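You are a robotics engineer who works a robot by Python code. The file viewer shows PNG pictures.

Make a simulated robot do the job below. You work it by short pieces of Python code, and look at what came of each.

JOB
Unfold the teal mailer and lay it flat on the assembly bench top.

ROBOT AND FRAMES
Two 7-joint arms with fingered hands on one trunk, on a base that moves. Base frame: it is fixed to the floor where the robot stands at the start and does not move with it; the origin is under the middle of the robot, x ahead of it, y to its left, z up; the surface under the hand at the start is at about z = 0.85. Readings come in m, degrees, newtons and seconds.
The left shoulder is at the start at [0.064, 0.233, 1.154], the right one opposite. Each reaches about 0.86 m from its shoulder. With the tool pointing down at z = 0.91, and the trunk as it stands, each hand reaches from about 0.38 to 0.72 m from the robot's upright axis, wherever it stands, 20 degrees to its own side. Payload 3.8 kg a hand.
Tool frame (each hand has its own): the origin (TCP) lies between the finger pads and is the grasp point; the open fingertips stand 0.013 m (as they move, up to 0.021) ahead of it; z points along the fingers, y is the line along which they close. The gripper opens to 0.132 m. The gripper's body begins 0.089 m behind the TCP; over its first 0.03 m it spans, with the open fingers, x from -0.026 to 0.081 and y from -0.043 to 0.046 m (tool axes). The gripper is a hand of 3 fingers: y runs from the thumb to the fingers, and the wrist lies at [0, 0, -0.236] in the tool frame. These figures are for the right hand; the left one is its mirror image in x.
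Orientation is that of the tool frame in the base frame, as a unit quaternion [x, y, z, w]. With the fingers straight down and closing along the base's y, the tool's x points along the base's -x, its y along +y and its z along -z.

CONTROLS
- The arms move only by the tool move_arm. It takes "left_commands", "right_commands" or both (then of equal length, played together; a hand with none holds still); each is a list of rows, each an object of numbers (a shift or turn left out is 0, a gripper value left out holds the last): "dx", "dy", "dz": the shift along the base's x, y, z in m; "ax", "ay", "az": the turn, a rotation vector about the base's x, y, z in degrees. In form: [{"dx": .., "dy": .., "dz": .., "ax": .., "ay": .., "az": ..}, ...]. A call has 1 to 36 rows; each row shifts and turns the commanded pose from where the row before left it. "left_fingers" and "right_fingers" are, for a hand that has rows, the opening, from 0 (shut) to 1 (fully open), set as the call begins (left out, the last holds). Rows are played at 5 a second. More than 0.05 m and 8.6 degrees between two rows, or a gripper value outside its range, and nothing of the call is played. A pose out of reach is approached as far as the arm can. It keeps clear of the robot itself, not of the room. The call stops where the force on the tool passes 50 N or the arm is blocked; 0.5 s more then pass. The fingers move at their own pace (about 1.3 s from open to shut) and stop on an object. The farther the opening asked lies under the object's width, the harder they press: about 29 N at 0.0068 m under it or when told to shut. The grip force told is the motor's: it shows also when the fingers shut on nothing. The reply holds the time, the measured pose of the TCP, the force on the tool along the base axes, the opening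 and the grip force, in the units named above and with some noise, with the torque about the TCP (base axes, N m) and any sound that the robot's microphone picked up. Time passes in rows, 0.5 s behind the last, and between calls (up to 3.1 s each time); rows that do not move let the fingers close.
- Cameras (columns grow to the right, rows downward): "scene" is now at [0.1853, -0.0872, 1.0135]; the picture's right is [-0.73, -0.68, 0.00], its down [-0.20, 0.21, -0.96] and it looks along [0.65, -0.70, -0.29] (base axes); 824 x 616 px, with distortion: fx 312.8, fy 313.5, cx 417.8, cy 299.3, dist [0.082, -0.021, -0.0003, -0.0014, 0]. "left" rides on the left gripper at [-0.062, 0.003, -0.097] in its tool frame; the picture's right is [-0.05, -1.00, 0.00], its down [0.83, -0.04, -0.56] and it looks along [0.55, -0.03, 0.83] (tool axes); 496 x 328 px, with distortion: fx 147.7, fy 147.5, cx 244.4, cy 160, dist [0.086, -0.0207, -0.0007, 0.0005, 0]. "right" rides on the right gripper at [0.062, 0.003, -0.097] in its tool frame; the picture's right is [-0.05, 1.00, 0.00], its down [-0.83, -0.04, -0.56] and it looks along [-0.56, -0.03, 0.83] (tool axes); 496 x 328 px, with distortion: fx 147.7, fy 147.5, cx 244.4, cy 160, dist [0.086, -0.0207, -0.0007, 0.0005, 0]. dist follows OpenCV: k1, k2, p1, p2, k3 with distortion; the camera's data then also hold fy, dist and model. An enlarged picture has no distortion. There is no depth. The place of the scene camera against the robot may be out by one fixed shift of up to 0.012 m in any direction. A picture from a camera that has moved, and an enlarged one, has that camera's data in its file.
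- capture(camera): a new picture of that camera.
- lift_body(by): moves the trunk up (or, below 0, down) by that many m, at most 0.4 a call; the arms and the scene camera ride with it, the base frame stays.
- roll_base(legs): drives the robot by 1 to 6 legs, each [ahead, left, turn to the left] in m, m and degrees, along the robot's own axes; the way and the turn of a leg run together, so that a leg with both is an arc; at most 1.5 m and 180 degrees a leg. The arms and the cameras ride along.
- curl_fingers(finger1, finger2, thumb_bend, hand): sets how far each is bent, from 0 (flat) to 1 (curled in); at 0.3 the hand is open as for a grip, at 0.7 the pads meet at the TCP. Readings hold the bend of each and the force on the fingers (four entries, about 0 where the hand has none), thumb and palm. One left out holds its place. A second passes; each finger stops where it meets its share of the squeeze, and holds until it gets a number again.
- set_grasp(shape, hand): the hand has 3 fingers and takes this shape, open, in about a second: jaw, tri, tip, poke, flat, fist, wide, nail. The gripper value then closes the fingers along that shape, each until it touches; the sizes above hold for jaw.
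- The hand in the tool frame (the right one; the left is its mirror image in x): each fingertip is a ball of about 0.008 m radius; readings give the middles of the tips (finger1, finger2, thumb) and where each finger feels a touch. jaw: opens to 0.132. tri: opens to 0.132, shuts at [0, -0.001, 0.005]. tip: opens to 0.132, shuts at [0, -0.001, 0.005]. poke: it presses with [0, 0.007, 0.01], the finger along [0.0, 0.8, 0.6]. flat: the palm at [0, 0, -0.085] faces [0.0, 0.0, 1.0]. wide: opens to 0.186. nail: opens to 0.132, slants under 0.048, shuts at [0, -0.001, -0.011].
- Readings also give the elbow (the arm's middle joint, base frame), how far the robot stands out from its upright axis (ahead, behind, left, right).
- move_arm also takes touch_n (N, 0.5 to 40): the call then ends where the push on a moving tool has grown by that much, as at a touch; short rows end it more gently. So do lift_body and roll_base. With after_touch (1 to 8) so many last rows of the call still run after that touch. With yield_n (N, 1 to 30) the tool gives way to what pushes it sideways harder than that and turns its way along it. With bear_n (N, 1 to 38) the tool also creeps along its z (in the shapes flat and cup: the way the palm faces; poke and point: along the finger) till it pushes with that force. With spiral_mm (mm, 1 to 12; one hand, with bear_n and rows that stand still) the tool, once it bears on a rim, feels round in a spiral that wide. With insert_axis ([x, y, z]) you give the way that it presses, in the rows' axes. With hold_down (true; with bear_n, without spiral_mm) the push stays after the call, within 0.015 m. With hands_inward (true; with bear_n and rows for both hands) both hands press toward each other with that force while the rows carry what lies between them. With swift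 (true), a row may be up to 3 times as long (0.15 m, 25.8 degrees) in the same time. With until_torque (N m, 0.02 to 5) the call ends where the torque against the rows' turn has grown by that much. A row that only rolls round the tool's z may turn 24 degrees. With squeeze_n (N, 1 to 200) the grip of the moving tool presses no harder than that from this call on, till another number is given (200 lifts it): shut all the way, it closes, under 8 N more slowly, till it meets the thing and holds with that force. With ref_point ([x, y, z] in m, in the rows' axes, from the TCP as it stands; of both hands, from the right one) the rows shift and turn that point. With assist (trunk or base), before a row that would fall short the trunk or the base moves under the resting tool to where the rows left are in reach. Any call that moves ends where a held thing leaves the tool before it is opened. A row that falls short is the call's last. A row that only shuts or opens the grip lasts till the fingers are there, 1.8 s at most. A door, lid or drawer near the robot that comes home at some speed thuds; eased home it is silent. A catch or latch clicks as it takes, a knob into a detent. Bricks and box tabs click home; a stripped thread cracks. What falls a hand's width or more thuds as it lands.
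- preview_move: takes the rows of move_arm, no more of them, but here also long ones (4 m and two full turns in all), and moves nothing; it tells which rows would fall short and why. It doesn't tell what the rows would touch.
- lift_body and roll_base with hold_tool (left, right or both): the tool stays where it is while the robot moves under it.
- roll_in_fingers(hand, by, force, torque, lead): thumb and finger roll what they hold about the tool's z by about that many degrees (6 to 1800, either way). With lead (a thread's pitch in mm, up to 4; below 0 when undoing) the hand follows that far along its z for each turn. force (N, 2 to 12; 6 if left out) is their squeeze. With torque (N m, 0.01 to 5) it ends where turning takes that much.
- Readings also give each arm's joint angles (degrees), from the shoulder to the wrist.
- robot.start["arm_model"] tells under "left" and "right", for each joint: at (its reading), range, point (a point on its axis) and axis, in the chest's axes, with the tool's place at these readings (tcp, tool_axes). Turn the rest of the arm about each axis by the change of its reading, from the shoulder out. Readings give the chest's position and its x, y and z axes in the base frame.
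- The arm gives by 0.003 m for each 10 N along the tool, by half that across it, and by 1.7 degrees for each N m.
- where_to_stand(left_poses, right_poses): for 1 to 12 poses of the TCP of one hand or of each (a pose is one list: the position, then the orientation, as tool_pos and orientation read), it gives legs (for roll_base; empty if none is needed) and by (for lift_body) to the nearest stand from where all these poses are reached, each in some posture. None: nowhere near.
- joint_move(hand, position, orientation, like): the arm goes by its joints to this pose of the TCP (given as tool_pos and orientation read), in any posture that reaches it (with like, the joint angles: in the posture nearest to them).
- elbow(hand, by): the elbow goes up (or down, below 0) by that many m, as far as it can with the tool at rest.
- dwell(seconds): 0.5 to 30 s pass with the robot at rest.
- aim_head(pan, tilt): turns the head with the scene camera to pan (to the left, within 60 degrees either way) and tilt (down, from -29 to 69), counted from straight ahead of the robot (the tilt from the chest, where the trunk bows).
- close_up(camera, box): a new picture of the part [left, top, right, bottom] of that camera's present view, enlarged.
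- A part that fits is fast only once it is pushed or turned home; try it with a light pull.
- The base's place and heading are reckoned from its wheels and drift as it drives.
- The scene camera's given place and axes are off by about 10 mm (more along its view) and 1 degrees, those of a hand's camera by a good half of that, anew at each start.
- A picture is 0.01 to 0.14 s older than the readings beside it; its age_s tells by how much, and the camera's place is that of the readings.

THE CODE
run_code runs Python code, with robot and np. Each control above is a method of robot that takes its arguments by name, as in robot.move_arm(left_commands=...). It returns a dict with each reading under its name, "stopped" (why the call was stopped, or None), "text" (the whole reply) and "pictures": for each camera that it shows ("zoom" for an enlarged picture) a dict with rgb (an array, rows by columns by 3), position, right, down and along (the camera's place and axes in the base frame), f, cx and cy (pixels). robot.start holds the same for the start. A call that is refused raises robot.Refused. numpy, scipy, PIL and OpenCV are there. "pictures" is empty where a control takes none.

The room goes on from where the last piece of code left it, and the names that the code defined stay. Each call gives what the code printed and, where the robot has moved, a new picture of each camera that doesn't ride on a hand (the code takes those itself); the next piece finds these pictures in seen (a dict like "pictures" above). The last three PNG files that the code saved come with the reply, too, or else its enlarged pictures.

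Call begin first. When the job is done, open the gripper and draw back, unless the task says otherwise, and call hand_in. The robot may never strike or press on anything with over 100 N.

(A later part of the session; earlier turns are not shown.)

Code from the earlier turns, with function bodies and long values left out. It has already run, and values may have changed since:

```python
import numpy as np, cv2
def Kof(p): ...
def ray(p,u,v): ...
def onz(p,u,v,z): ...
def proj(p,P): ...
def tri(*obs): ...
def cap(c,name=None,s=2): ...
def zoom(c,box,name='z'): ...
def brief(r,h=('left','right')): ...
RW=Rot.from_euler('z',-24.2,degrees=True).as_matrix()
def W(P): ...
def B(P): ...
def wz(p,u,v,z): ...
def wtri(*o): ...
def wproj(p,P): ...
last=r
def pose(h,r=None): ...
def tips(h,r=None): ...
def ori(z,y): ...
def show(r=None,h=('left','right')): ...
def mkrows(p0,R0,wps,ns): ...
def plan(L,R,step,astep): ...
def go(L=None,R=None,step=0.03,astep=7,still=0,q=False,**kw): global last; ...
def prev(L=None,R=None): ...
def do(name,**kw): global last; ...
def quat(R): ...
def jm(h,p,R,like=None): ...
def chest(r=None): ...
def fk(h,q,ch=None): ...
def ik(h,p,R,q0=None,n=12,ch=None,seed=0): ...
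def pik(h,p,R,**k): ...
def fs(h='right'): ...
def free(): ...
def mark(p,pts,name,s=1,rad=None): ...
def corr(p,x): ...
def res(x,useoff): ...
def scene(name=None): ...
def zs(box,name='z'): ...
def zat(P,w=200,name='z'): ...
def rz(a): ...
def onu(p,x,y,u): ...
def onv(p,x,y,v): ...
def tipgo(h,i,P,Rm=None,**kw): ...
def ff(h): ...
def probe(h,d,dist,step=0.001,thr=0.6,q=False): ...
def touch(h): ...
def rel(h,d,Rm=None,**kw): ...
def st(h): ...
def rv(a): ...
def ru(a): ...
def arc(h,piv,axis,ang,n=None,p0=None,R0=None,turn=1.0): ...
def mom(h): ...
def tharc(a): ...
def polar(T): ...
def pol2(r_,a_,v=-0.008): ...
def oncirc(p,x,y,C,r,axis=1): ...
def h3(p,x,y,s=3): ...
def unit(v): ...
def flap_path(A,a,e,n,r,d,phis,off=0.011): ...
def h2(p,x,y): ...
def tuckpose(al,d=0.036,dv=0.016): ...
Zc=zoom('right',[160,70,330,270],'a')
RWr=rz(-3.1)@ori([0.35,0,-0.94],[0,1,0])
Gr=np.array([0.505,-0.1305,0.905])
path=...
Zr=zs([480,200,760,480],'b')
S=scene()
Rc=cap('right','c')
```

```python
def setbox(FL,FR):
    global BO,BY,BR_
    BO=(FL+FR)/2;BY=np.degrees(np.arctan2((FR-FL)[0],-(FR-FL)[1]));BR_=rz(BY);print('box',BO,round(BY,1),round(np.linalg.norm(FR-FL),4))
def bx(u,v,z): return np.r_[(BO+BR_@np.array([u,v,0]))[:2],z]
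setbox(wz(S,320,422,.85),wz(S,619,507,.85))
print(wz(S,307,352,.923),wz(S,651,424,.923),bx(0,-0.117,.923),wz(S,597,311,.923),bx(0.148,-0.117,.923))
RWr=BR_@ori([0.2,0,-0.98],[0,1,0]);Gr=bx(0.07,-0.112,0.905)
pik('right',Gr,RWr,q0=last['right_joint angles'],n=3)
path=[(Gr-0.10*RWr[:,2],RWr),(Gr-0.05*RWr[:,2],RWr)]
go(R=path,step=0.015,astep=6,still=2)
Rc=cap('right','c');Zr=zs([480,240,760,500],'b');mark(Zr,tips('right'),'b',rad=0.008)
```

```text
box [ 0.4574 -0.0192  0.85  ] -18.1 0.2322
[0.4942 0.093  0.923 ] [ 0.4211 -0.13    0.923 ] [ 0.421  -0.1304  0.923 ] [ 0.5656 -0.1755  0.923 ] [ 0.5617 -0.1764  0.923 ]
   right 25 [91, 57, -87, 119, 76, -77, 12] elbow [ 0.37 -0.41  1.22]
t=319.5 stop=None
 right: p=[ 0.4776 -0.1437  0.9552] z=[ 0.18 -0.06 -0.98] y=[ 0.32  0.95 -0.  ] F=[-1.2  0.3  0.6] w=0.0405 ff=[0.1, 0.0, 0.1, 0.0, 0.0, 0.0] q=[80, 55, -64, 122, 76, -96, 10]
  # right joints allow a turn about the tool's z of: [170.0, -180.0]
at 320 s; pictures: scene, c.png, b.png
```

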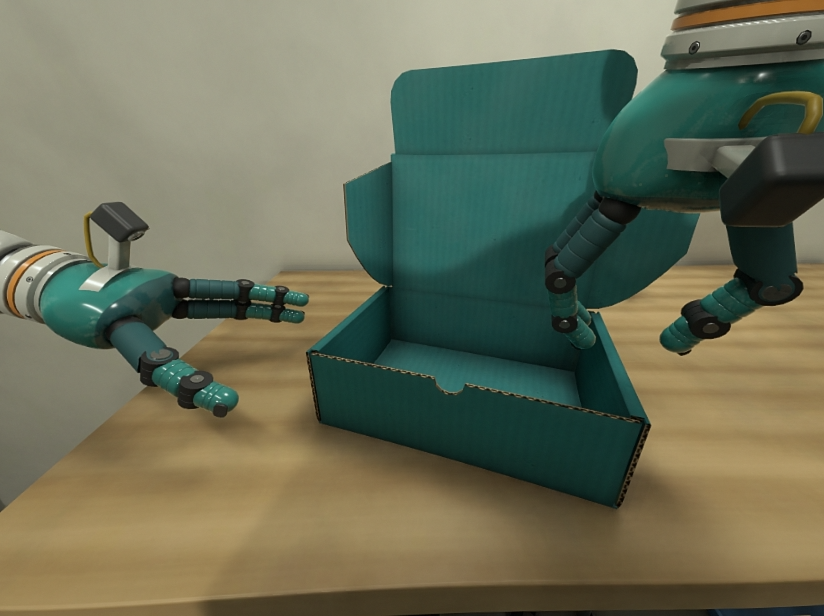

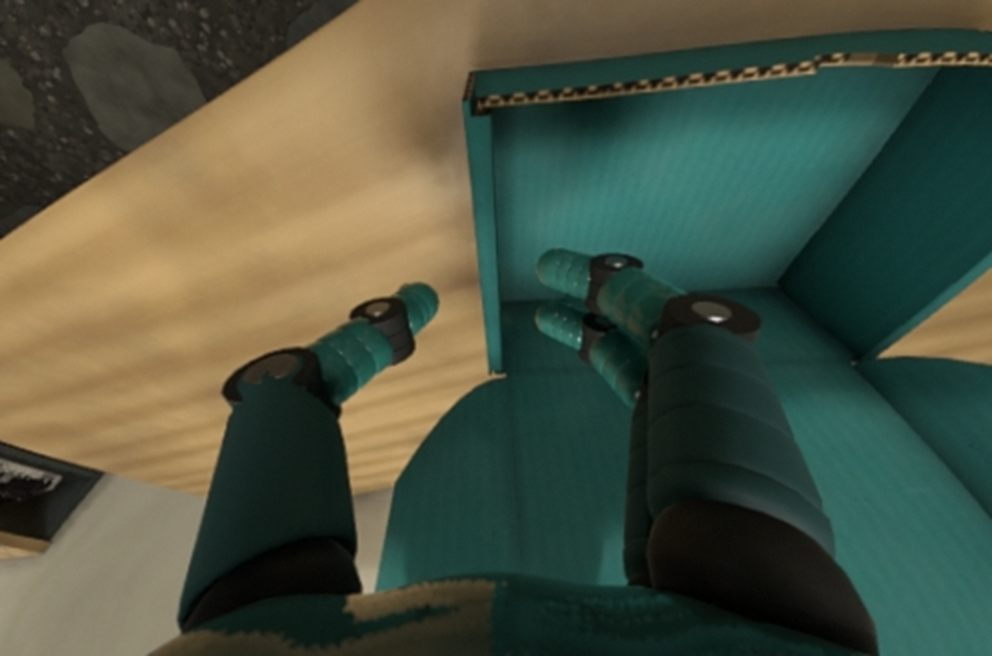

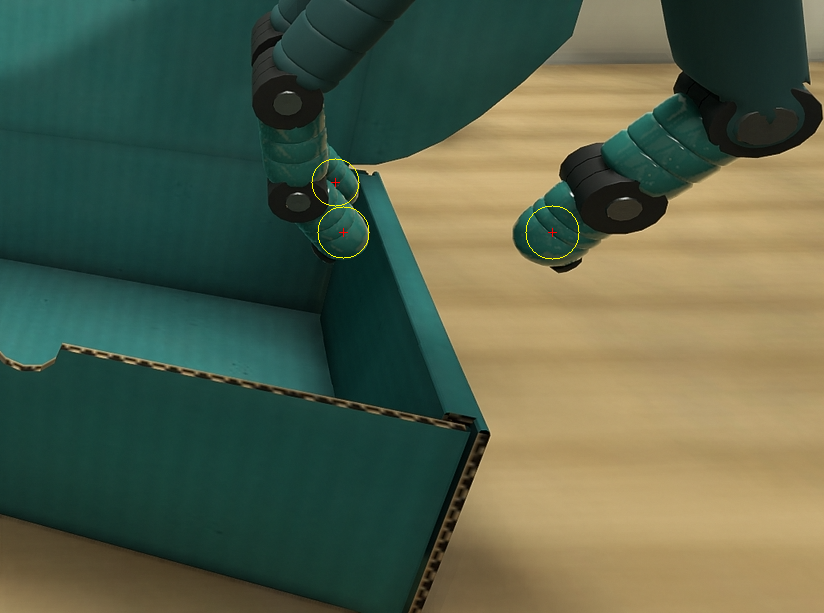

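```python
go(R=(Gr,RWr),step=0.01,touch_n=3,still=1,q=True);st('right')
go(R=(None,None),right_fingers=0.0,squeeze_n=8,still=4,q=True);st('right');print(last['right_grip_width'])
p0,R0=pose('right')
go(R=([0.533,-0.122,p0[2]],rz(18.1)@R0),step=0.004,astep=1.5,still=2);st('right')
S=scene();Rc=cap('right','c');Zl=zs([230,40,450,330],'b')
```

```text
right tips [[0.4889, -0.1178, 0.8957], [0.5112, -0.1249, 0.9009], [0.4825, -0.175, 0.8993]] ff [0. 0. 0.] F [-0.2 -0.2  0.3] touch None  []
right tips [[0.484, -0.1337, 0.8968], [0.5063, -0.1408, 0.9013], [0.4875, -0.1592, 0.8998]] ff [3.1 3.3 6.5] F [-0.1  0.2  0.1] touch [[0.4816, -0.1405, 0.896], [0.5043, -0.1475, 0.9011], [0.4908, -0.1531, 0.8999]]  []
0.007
t=327.9 stop=None
 right: p=[ 0.5333 -0.1225  0.9044] z=[ 0.2  -0.   -0.98] y=[0. 1. 0.] F=[ 0.5 -0.8  0. ] w=0.007 ff=[3.7, 2.9, 0.0, 0.1, 6.6, 0.0] q=[78, 50, -69, 109, 71, -85, -15]
  # right joints allow a turn about the tool's z of: [200.0, -160.0]
right tips [[0.5229, -0.1111, 0.8971], [0.546, -0.1115, 0.9021], [0.5339, -0.1349, 0.9007]] ff [3.7 2.9 6.6] F [-0.   0.7  0.6] touch [[0.5227, -0.1166, 0.8968], [0.5455, -0.1195, 0.9012], [0.5345, -0.1287, 0.9005]]  []
at 328 s; pictures: scene, c.png, b.png
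```

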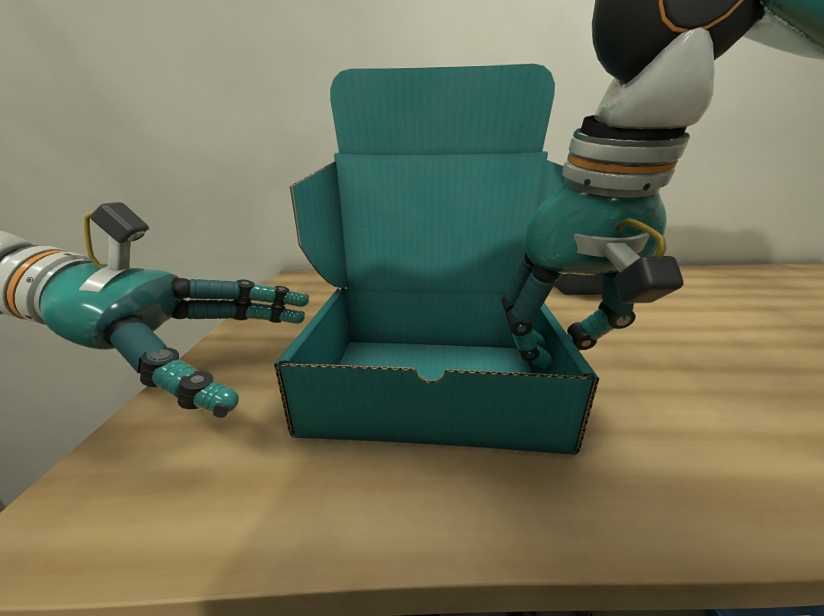

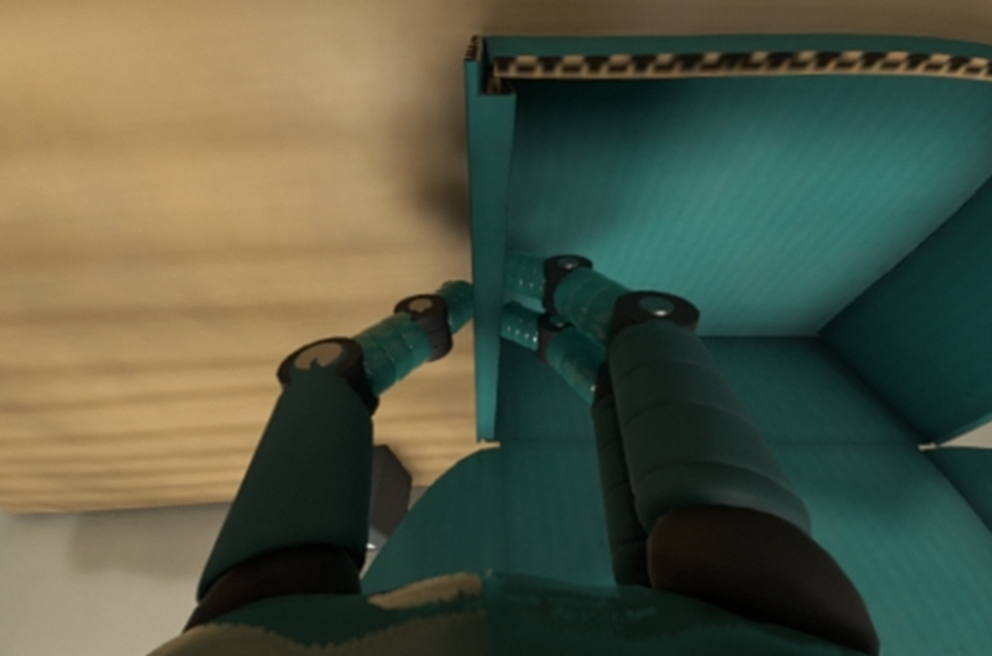

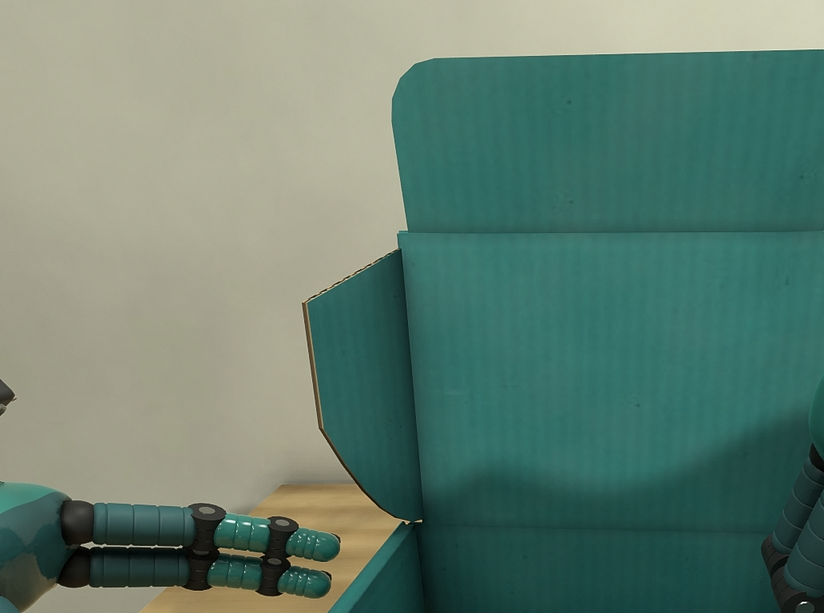

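```python
setbox(wz(S,293,436,.85),wz(S,577,453,.85))
go(R=(None,None),right_fingers=0.0,squeeze_n=14,still=2,q=True)
p0,R0=pose('right')
go(R=(p0,rz(3.5)@R0),astep=1,still=2,q=True)
def Fw(h): return np.array(last.get(h+'_mean force',last[h+'_wrist_force']))@RW
def press(h,N,d=(0,0,-1),step=0.001,mx=12):
    d=unit(d)
    for i in range(mx):
        rel(h,d*step,still=2,q=True)
        if -Fw(h)@d>N or last['stopped']: break
    st(h)
press('right',7)
RDl=ori([0.72,0.0,-0.69],[0,1,0])
path=[([0.52,0.22,0.98],None),([0.52,0.27,1.05],ori([0.3,-0.35,-0.88],[1,0.4,0])),([0.52,0.21,1.06],RDl)]
prev(L=path);go(L=path,step=0.02,astep=6,still=2)
S=scene();Lc=cap('left','c');Zl=zs([230,40,450,330],'b')
```

```text
box [ 0.4706 -0.0061  0.85  ] -4.3 0.2318
right tips [[0.5229, -0.1146, 0.8956], [0.5457, -0.1131, 0.8999], [0.5353, -0.1357, 0.8988]] ff [ 7.2  5.9 14.5] F [-0.7 -0.9  8.1] touch [[0.5226, -0.1193, 0.8958], [0.5456, -0.1201, 0.8997], [0.5359, -0.1289, 0.8986]]  []
every row is in reach
left fingertips at the last pose, as now bent (base frame): [[0.499, -0.195, 1.065], [0.483, -0.188, 1.047], [0.43, -0.327, 1.057]]
t=340.7 stop=None
 left: p=[0.5208 0.2108 1.0595] z=[ 0.72 -0.   -0.69] y=[ 0.  1. -0.] F=[ 0.4  0.1 -0.2] w=0.132 ff=[0.1, 0.0, 0.0, 0.0, 0.1, 0.0] q=[57, 65, -32, 141, 48, -99, 162]
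  # left joints allow a turn about the tool's z of: [360.0, -30.0]
at 341 s; pictures: scene, c.png, b.png
```

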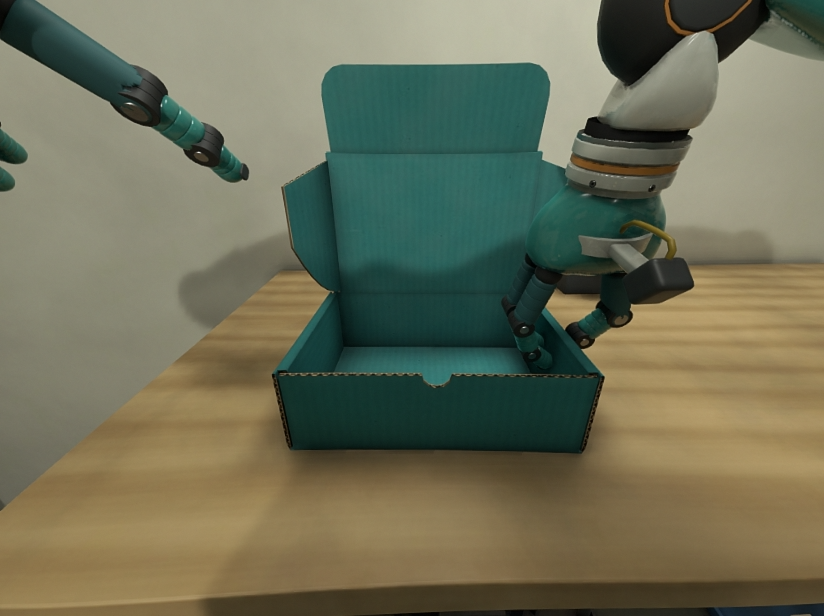

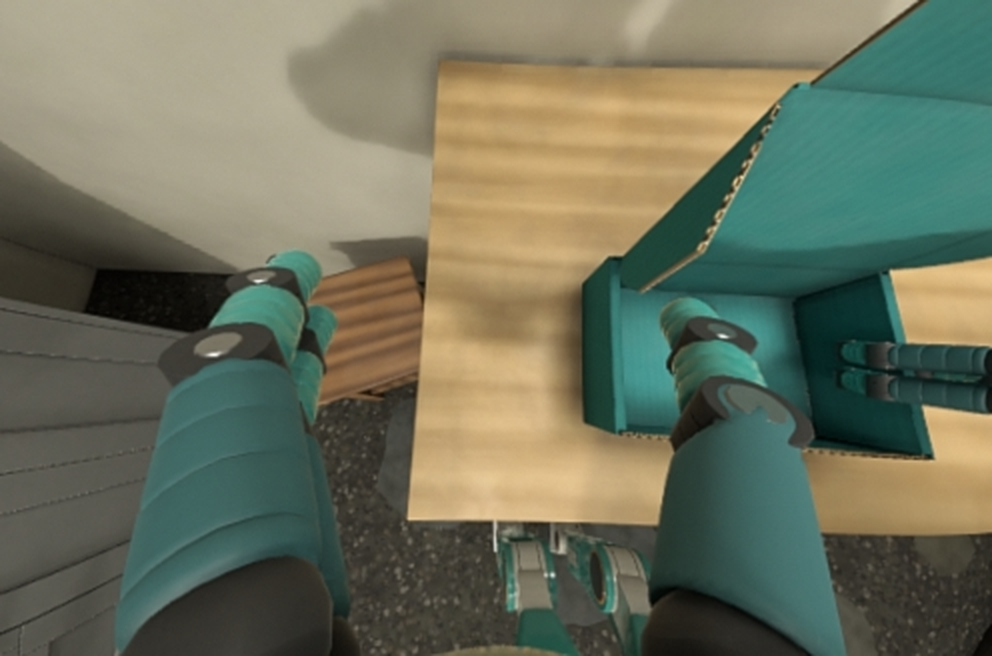

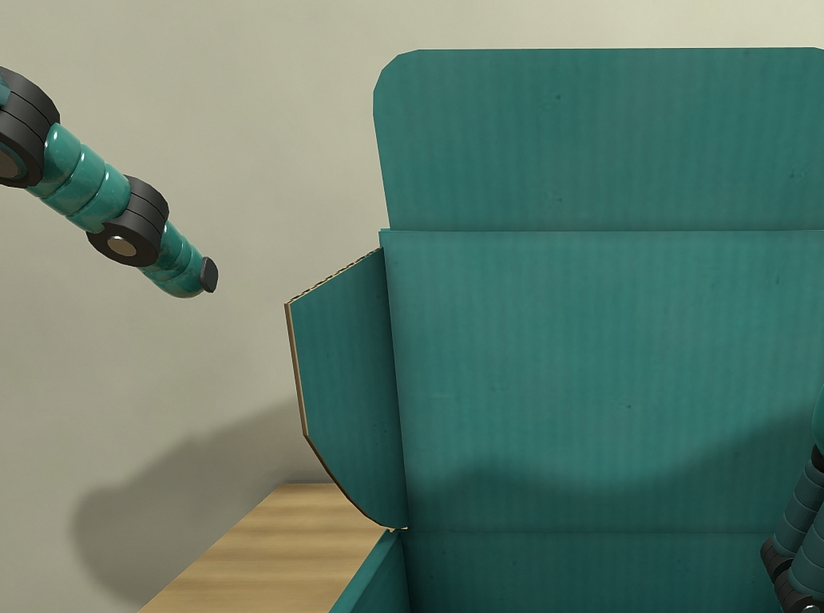

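```python
setbox(wz(S,290,449,.85),wz(S,583,452,.85))
Bq,e1=wtri((Zl,383,249),h2(Lc,780,103));C1,e2=wtri((Zl,287,303),h2(Lc,700,252));C2,e3=wtri((Zl,305,436),h2(Lc,641,292))
print(Bq,e1,C1,e2,C2,e3);A_=onu(Zl,407,529,bx(0.147,0.1,0)[0]);print(A_)
a_=unit(Bq-A_);e_=BR_@np.array([0,1,0]);n_=unit(np.cross(a_,e_));print(a_,n_)
pts=flap_path(A_,a_,e_,n_,0.047,0.041,[88,70,55,40,25,10,-5,-20]);print(np.array(pts))
t=np.array(last['left_fingertips'][2]);pre=pts[0]+[-0.05,0,0.04]
go(L=[(pre-RDl@t,RDl),(pts[0]-RDl@t,RDl)],step=0.012,still=1);st('left')
for P in pts[1:]:
    go(L=tipgo('left',2,P,RDl),step=0.005,q=True);st('left')
    if last['stopped'] or ff('left').max()>5: break
Lc=cap('left','c')
```

```text
box [ 0.4636 -0.0098  0.85  ] -0.9 0.2331
[0.6198 0.0898 1.0611] [0.0029, 0.0029] [0.5597 0.1139 1.0423] [0.0019, 0.0019] [0.5567 0.1136 0.9912] [0.0025, 0.0025]
[0.6121 0.0929 0.9243]
[ 0.0558 -0.0224  0.9982] [-0.9983  0.0155  0.0562]
[[0.5733 0.0829 0.9735]
 [0.5726 0.0962 0.9736]
 [0.5751 0.107  0.9735]
 [0.5804 0.1167 0.9732]
 [0.588  0.1248 0.9728]
 [0.5974 0.1306 0.9722]
 [0.608  0.1338 0.9716]
 [0.6191 0.1341 0.971 ]]
t=343.7 stop=None
 left: p=[0.5704 0.1574 0.9747] z=[ 0.72 -0.   -0.69] y=[ 0.  1. -0.] F=[-0.3 -0.1  1. ] w=0.132 ff=[0.0, 0.1, 0.0, 0.1, 0.0, 0.0] q=[54, 51, -45, 129, 28, -94, 160]
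  # left joints allow a turn about the tool's z of: [360.0, -80.0]
left tips [[0.5822, 0.231, 0.9807], [0.5655, 0.2311, 0.9626], [0.5739, 0.0822, 0.9727]] ff [0.  0.1 0. ] F [-0.3 -0.1  1. ] touch None  []
left tips [[0.5805, 0.2453, 0.9825], [0.5638, 0.2455, 0.9645], [0.5719, 0.0965, 0.9745]] ff [0.  0.1 0. ] F [ 0.2  0.2 -0.3] touch None  []
left tips [[0.5829, 0.2566, 0.983], [0.5661, 0.2566, 0.965], [0.5755, 0.1078, 0.9753]] ff [0.  0.  0.3] F [-0.7 -0.7 -0.5] touch [None, None, [0.5791, 0.1148, 0.9747]]  []
left tips [[0.5882, 0.2655, 0.9793], [0.5714, 0.2655, 0.9614], [0.5805, 0.1161, 0.9703]] ff [0.  0.  1.1] F [-0.8 -0.5  0.6] touch [None, None, [0.5859, 0.1222, 0.9715]]  []
left tips [[0.5956, 0.2718, 0.9817], [0.5789, 0.272, 0.9636], [0.5865, 0.1233, 0.9724]] ff [0.1 0.1 0.9] F [-1.5 -0.9  0.4] touch [None, None, [0.5939, 0.1275, 0.9718]]  []
left tips [[0.6064, 0.2801, 0.9821], [0.5898, 0.2802, 0.9639], [0.597, 0.1315, 0.9741]] ff [0. 0. 1.] F [-0.6  0.2  0.5] touch [None, None, [0.6045, 0.1351, 0.9726]]  []
left tips [[0.6171, 0.2825, 0.9796], [0.6003, 0.2827, 0.9617], [0.6076, 0.1339, 0.9707]] ff [0.  0.1 1. ] F [-0.3 -0.6  0.9] touch [None, None, [0.6152, 0.1361, 0.9684]]  []
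left tips [[0.6296, 0.2817, 0.9782], [0.6129, 0.2818, 0.9601], [0.6204, 0.1331, 0.9699]] ff [0.  0.  0.6] F [-1.2 -0.1  0.2] touch [None, None, [0.6288, 0.1341, 0.9671]]  []
at 351 s; pictures: scene, c.png
```

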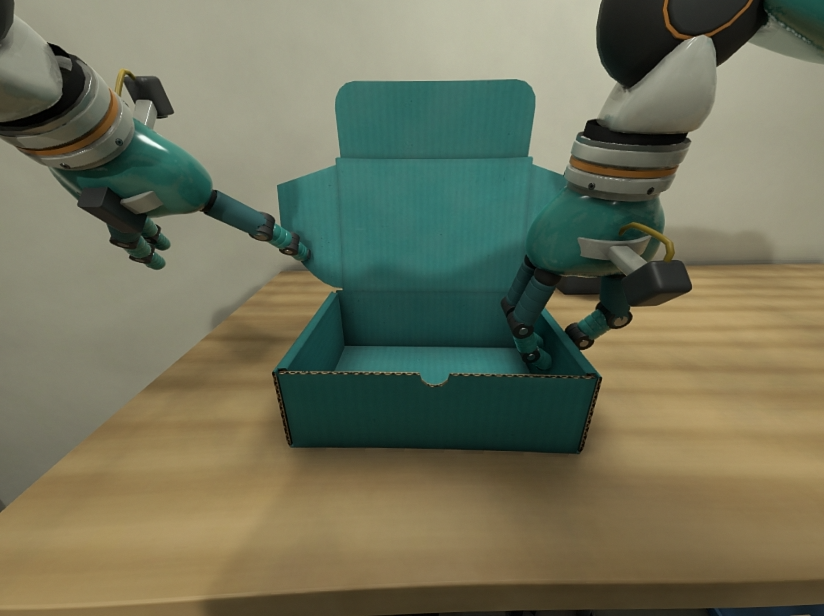

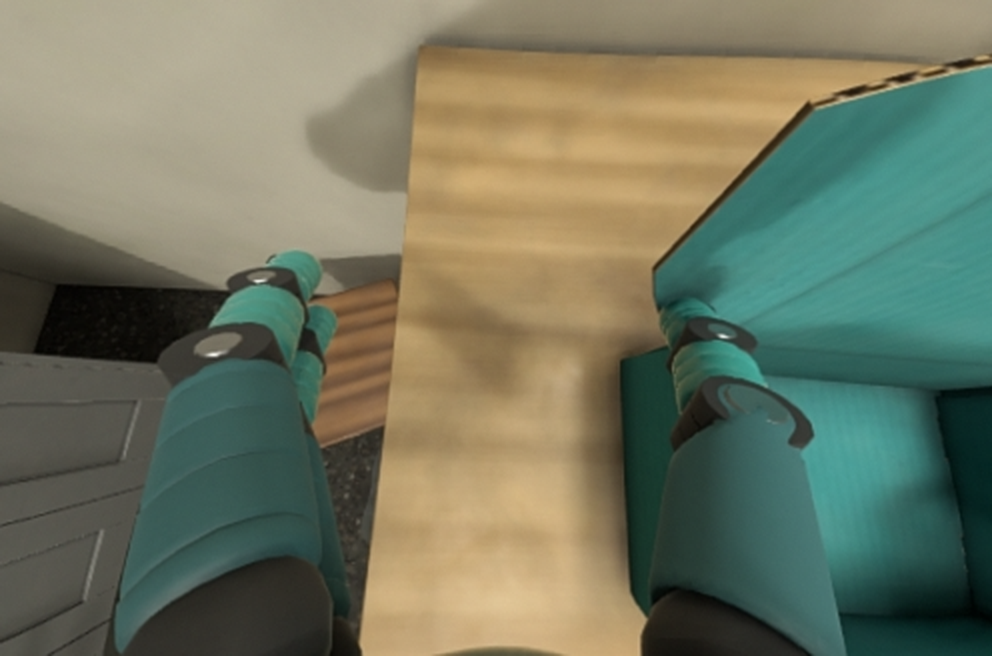

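```python
for P in ([0.626,0.131,0.970],[0.632,0.128,0.969]):
    go(L=tipgo('left',2,P,RDl),step=0.004,q=True);st('left')
do('dwell',seconds=1)
go(L=[tipgo('left',2,[0.59,0.133,0.975],RDl),tipgo('left',2,[0.565,0.135,1.05],RDl)],step=0.008,still=2,q=True)
S=scene();Lc=cap('left','c');Zl=zs([230,40,450,330],'b')
```

```text
left tips [[0.6346, 0.2799, 0.9791], [0.6179, 0.28, 0.961], [0.6258, 0.1313, 0.9706]] ff [0.  0.  1.1] F [-0.4 -0.1 -0.6] touch [None, None, [0.6342, 0.1277, 0.9691]]  []
left tips [[0.6402, 0.2765, 0.9788], [0.6236, 0.2766, 0.9608], [0.631, 0.1279, 0.9704]] ff [0.  0.  1.3] F [-1.4  0.1  0.8] touch [None, None, [0.6399, 0.1211, 0.9686]]  []
at 357 s; pictures: scene, c.png, b.png
```

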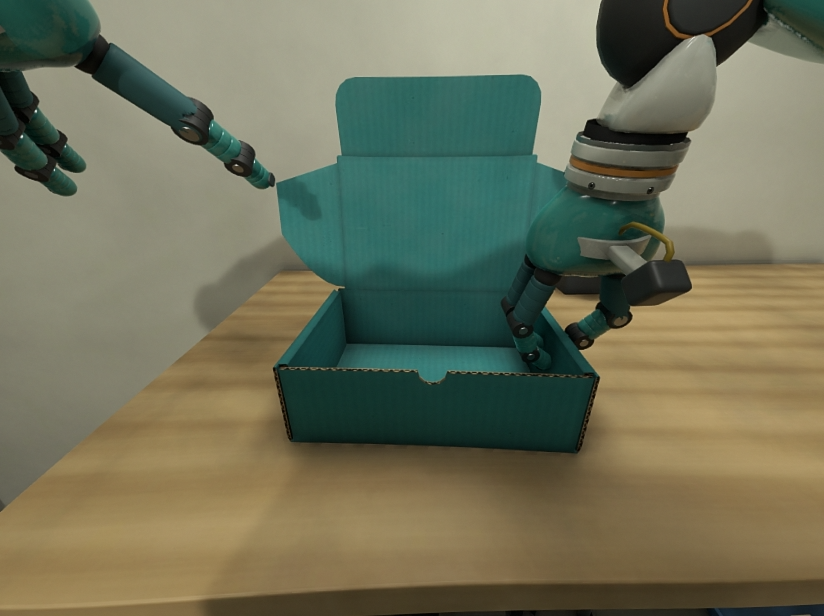

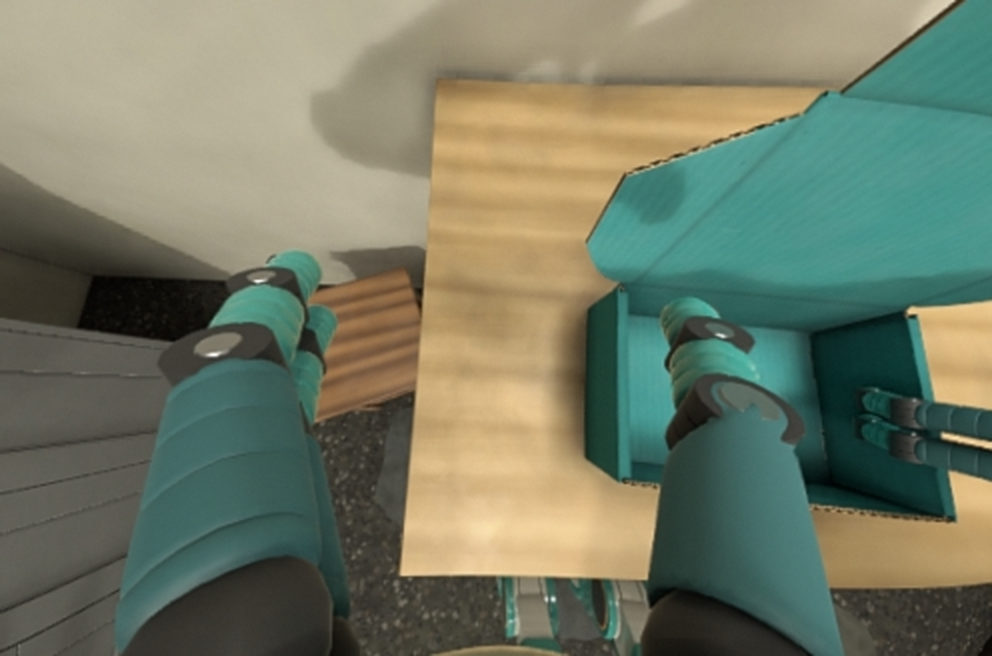

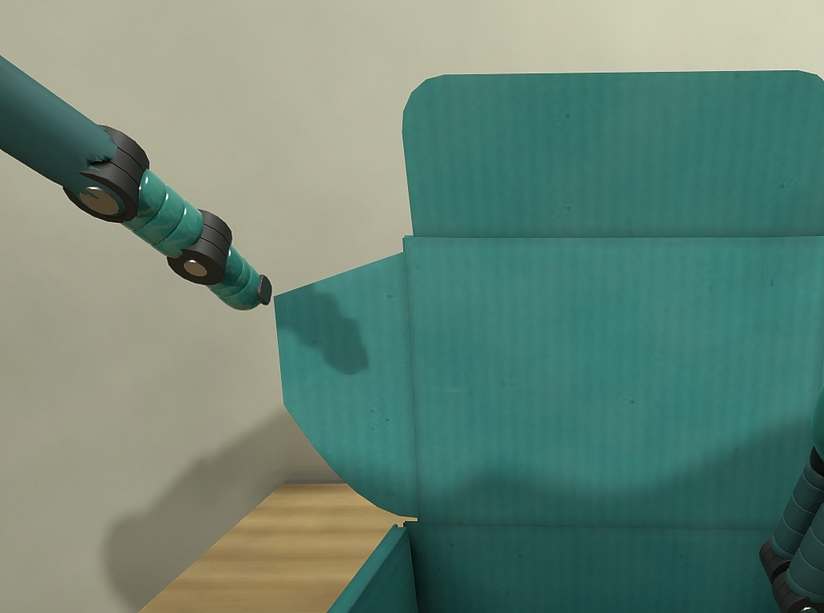

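```python
setbox(wz(S,290,441,.85),wz(S,579,452,.85))
Bq,e1=wtri((Zl,403,253),h2(Lc,803,115));C1,e2=wtri((Zl,274,297),h2(Lc,624,177));C2,e3=wtri((Zl,284,404),h2(Lc,588,242));K,e4=wtri((Zl,413,236),h2(Lc,841,94))
print(Bq,e1,C1,e2,C2,e3,K,e4);A_=onu(Zl,417,521,bx(0.147,0.1,0)[0]);print(A_)
a_=unit(Bq-A_);e_=BR_@np.array([0,1,0]);n_=unit(np.cross(a_,e_))
print('lean',np.degrees(np.arctan2(a_[0],a_[2])),'fold',[np.degrees(np.arctan2((C-Bq)@n_,(C-Bq)@e_)) for C in (C1,C2)])
```

```text
box [ 0.4679 -0.0067  0.85  ] -2.8 0.2336
[0.6476 0.0879 1.0586] [0.0022, 0.0022] [0.634  0.1494 1.0384] [0.0013, 0.0013] [0.6255 0.1491 0.9889] [0.0023, 0.0023] [0.6486 0.0824 1.0665] [0.0025, 0.0025]
[0.6196 0.0892 0.9262]
lean 11.9363351405416 fold [np.float64(11.252653567231912), np.float64(9.581542354045068)]
at 357 s; pictures: none, as the robot has not moved
```

```python
def leanframe(l): 
    a=BR_@np.array([np.sin(np.radians(l)),0,np.cos(np.radians(l))]);return a,unit(np.cross(a,e_))
pts=[]
for l,ph in ((12,40),(12,15),(17,0),(22,-10),(26,-20)):
    a,n=leanframe(l);pts+=flap_path(A_,a,e_,n,0.031,0.036,[ph])
print(np.array(pts))
go(L=[tipgo('left',2,pts[0]+[-0.02,0.005,0.02],RDl),tipgo('left',2,pts[0],RDl)],step=0.01,q=True)
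for P in pts[1:]:
    go(L=tipgo('left',2,P,RDl),step=0.004,still=1,q=True);st('left')
do('dwell',seconds=1);cap('left','a')
go(L=[tipgo('left',2,[0.59,0.133,0.97],RDl),tipgo('left',2,[0.565,0.135,1.05],RDl)],step=0.008,still=2,q=True)
S=scene();Lc=cap('left','c');Zl=zs([230,40,450,330],'b')
```

```text
[[0.5962 0.1109 0.9631]
 [0.6081 0.1217 0.9607]
 [0.6199 0.1252 0.9591]
 [0.6288 0.1262 0.9567]
 [0.6368 0.126  0.9532]]
left tips [[0.617, 0.2676, 0.9692], [0.6002, 0.2678, 0.9512], [0.6071, 0.1189, 0.9604]] ff [0.  0.1 0.1] F [1.  0.1 0.9] touch None  []
left tips [[0.6287, 0.2766, 0.9682], [0.6119, 0.2767, 0.9503], [0.6193, 0.1268, 0.9588]] ff [0.  0.1 0.7] F [-0.3  0.2 -0.5] touch [None, None, [0.6283, 0.1282, 0.9579]]  []
left tips [[0.6359, 0.2755, 0.9667], [0.6193, 0.2755, 0.9486], [0.6277, 0.1269, 0.9588]] ff [0.  0.1 1.4] F [-1.6 -0.7  1.1] touch [None, None, [0.6365, 0.1179, 0.957]]  []
left tips [[0.6464, 0.2735, 0.9618], [0.6297, 0.2736, 0.9437], [0.6387, 0.1249, 0.9526]] ff [0.  0.1 0.8] F [-0.7 -0.1  0.4] touch [None, None, [0.6454, 0.1168, 0.9523]]  []
at 370 s; pictures: scene, a.png, c.png, b.png
```

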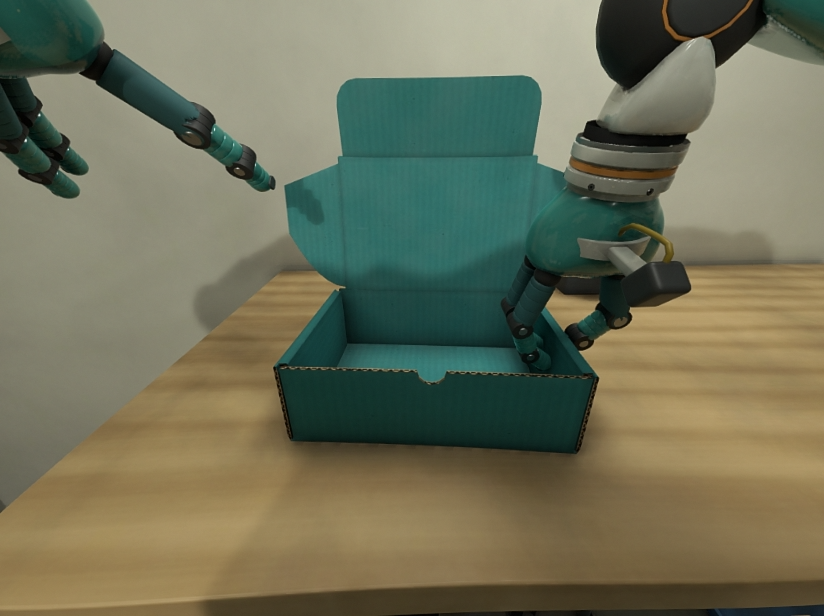

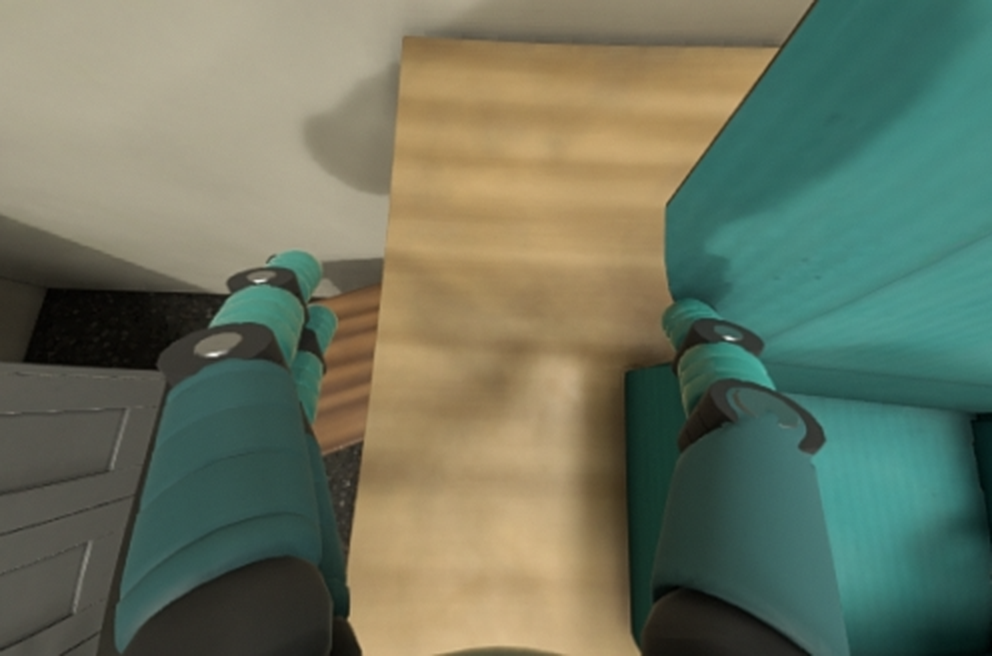

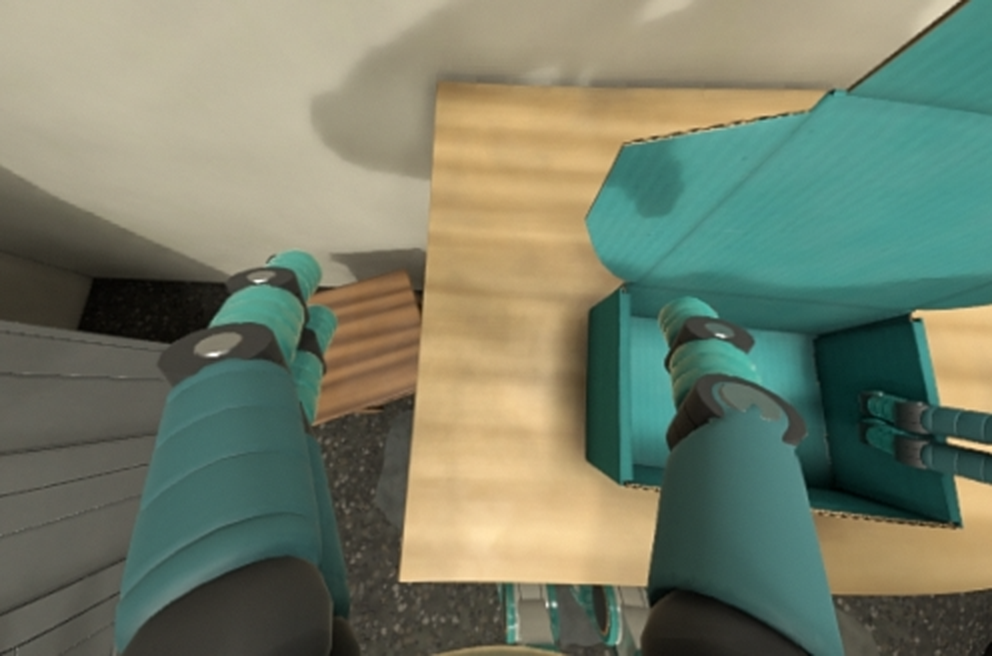

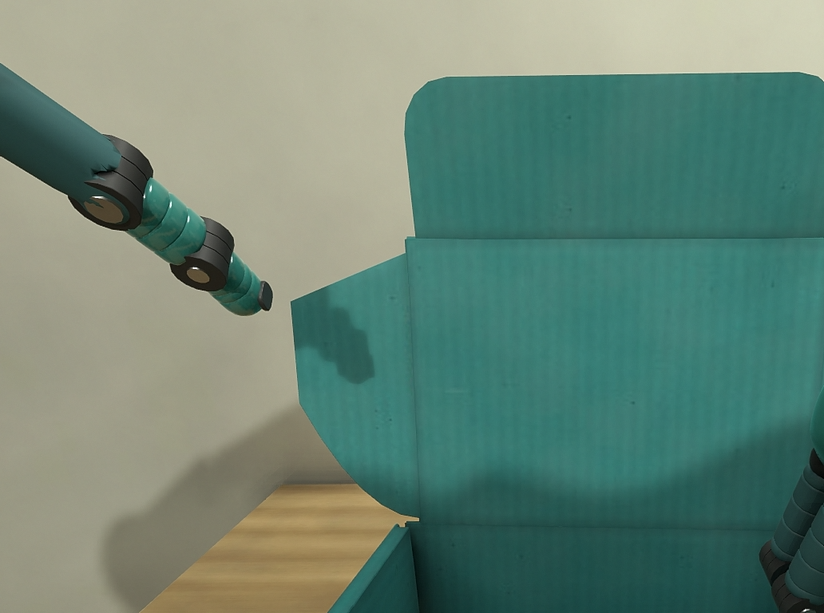

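```python
setbox(wz(S,291,440,.85),wz(S,578,452,.85))
Bq,e1=wtri((Zl,405,254),h2(Lc,808,113));C1,e2=wtri((Zl,290,302),h2(Lc,624,146));C2,e3=wtri((Zl,299,402),h2(Lc,587,218));K,e4=wtri((Zl,415,237),h2(Lc,847,92))
print(Bq,e1,C1,e2,C2,e3,K,e4);A_=onu(Zl,419,521,bx(0.147,0.1,0)[0]);print(A_)
a_=unit(Bq-A_);e_=BR_@np.array([0,1,0]);n_=unit(np.cross(a_,e_))
print('lean',np.degrees(np.arctan2(a_[0],a_[2])),'fold',[np.degrees(np.arctan2((C-Bq)@n_,(C-Bq)@e_)) for C in (C1,C2)])
def tuckposeL(al,d=0.036,dv=0.016):
    f=BR_@np.array([-np.cos(np.radians(al)),0,np.sin(np.radians(al))]);n=BR_@np.array([np.sin(np.radians(al)),0,np.cos(np.radians(al))])
    return (K+d*f-dv*e_,ori(-e_,n))
G,Rg=tuckposeL(93)
path=[([0.55,0.27,1.09],RDl),([0.54,0.29,1.10],ori([0.3,-0.35,-0.88],[1,0.4,0])),([0.59,0.25,1.11],ori([0,-0.9,-0.4],[1,0,0])),(G+0.09*e_,Rg)]
prev(L=path);prev(L=path+[tuckposeL(135)])
go(L=path,step=0.02,astep=6,left_fingers=0.3,still=2)
Lc=cap('left','c');Zl=zs([230,40,450,330],'b');S=scene()
```

```text
box [ 0.4688 -0.0065  0.85  ] -3.0 0.233
[0.6504 0.0875 1.0587] [0.0024, 0.0024] [0.6548 0.1493 1.0356] [0.0024, 0.0024] [0.6466 0.1496 0.9859] [0.0027, 0.0027] [0.6512 0.0819 1.0667] [0.0028, 0.0028]
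[0.6209 0.0885 0.9262]
lean 12.555636907972595 fold [np.float64(-5.596692077700283), np.float64(-8.15870172961433)]
every row is in reach
left fingertips at the last pose, as now bent (base frame): [[0.621, -0.401, 1.111], [0.62, -0.4, 1.087], [0.489, -0.332, 1.107]]
every row is in reach
left fingertips at the last pose, as now bent (base frame): [[0.589, -0.486, 1.049], [0.574, -0.478, 1.032], [0.488, -0.433, 1.145]]
t=376.6 stop=None
 left: p=[0.6553 0.1557 1.1025] z=[-0.06 -1.   -0.  ] y=[ 1.   -0.06 -0.05] F=[-0.1  0.9 -0.6] w=0.0411 ff=[0.0, 0.0, 0.0, 0.0, 0.0, 0.0] q=[64, 35, -6, 42, 123, -96, 14]
  # left joints allow a turn about the tool's z of: [190.0, -170.0]
at 377 s; pictures: scene, c.png, b.png
```

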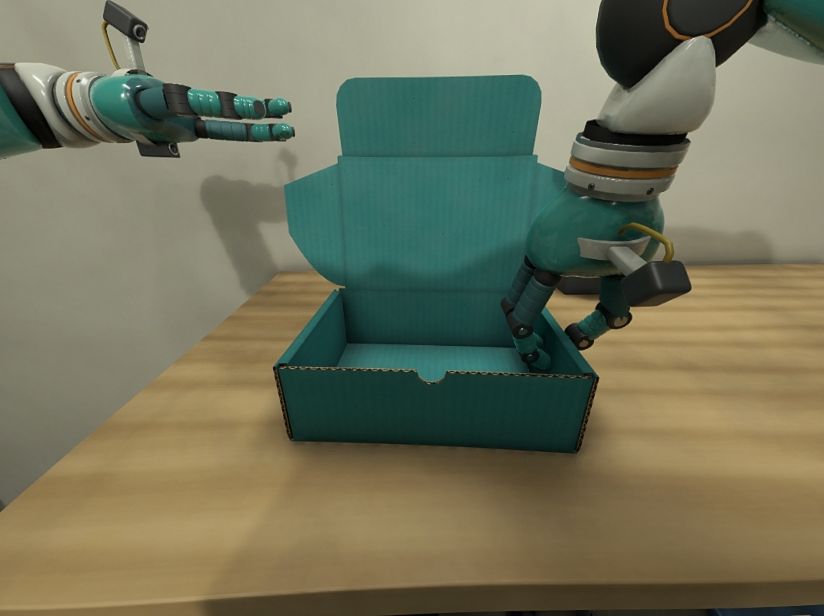

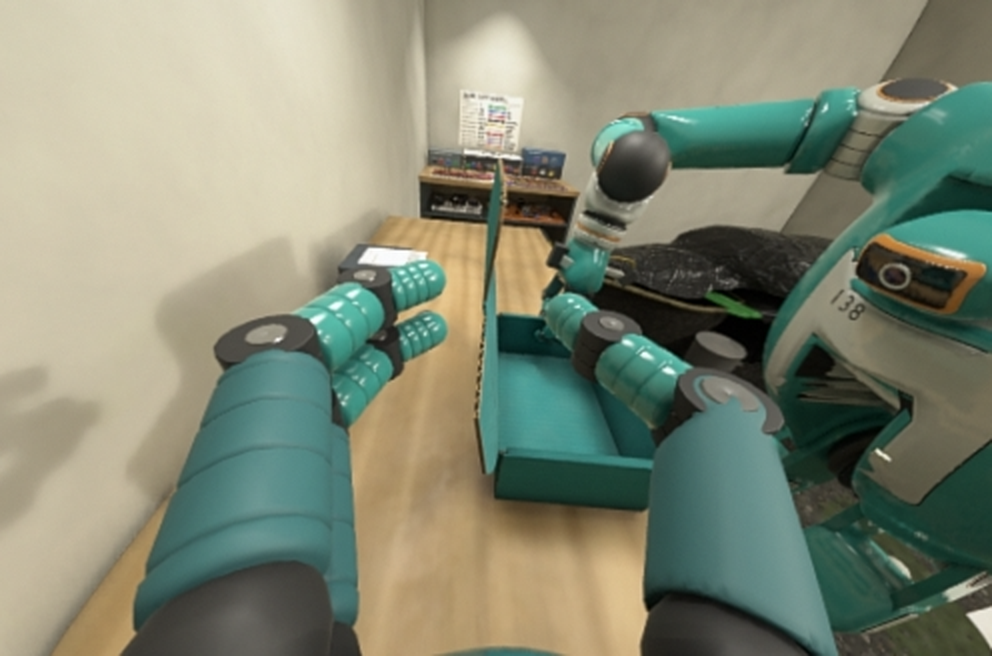

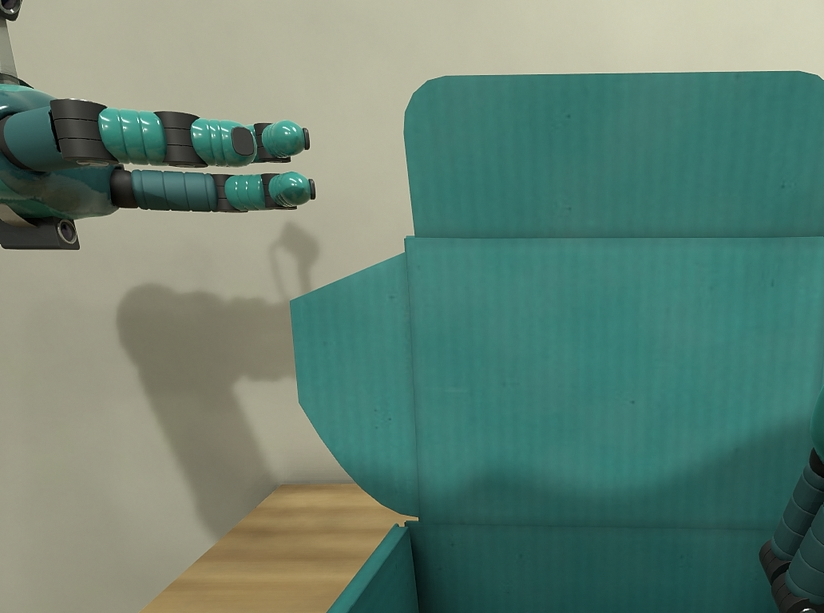

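```python
go(L=(G-0.002*e_,Rg),step=0.012,still=1,touch_n=3,q=True);st('left')
go(L=(None,None),left_fingers=0.0,squeeze_n=10,still=4,q=True);st('left')
P0,R0_=pose('left')
for a in (0.01,12,24,32,38):
    go(L=arc('left',K,e_,a,1,P0,R0_),step=0.004,astep=4,still=1,q=True);T=tips('left');d=T[0]-T[1]
    print(a,round(np.degrees(np.arctan2(d[2],-d[0]))),ff('left'),Fw('left').round(1),mom('left'),last['stopped'])
    if last['stopped']: break
cap('left','a')
go(L=(None,None),left_fingers=0.3,still=3,q=True)
go(L=(G+0.09*e_+[0.015,0,0],None),step=0.015,q=True)
go(L=(G+0.09*e_,Rg),step=0.015,still=2)
Lc=cap('left','c');S=scene();zoom('left',[190,60,300,260],'b')
```

```text
left tips [[0.6796, 0.058, 1.1118], [0.6783, 0.0583, 1.0889], [0.6224, 0.0624, 1.1027]] ff [0.  0.1 0. ] F [-0.7  0.4 -0.1] touch None  []
left tips [[0.6583, 0.059, 1.1134], [0.6595, 0.0581, 1.0897], [0.6426, 0.0608, 1.1024]] ff [3.5 5.4 8.7] F [-0.2 -0.1  0. ] touch [[0.6517, 0.0593, 1.1128], [0.6538, 0.059, 1.0895], [0.6499, 0.0605, 1.1035]]  []
0.01 87 [3.6 5.3 8.7] [ 0.  -0.3 -0.4] [-0.05  0.01 -0.02] None
12 94 [3.  6.4 9. ] [0.3 0.3 0.5] [-0.   -0.09  0.  ] None
24 107 [2.3 7.  9.2] [ 0.7 -1.3  2.5] [ 0.01 -0.09  0.03] None
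32 116 [2.6 6.6 9.5] [ 1.2 -0.   4.2] [-0.02 -0.06  0.01] None
38 126 [3.  4.9 9.9] [ 1.5 -1.7  6.5] [ 0.   -0.01 -0.02] None
t=394.6 stop=None
 left: p=[0.6577 0.1544 1.1042] z=[-0.05 -1.    0.  ] y=[ 1.   -0.05 -0.06] F=[-0.5 -0.2 -0.2] w=0.0398 ff=[0.0, 0.1, 0.1, 0.0, 0.1, 0.0] q=[65, 34, -4, 41, 122, -98, 14]
  # left joints allow a turn about the tool's z of: [190.0, -170.0]
at 395 s; pictures: scene, a.png, c.png, b.png
```

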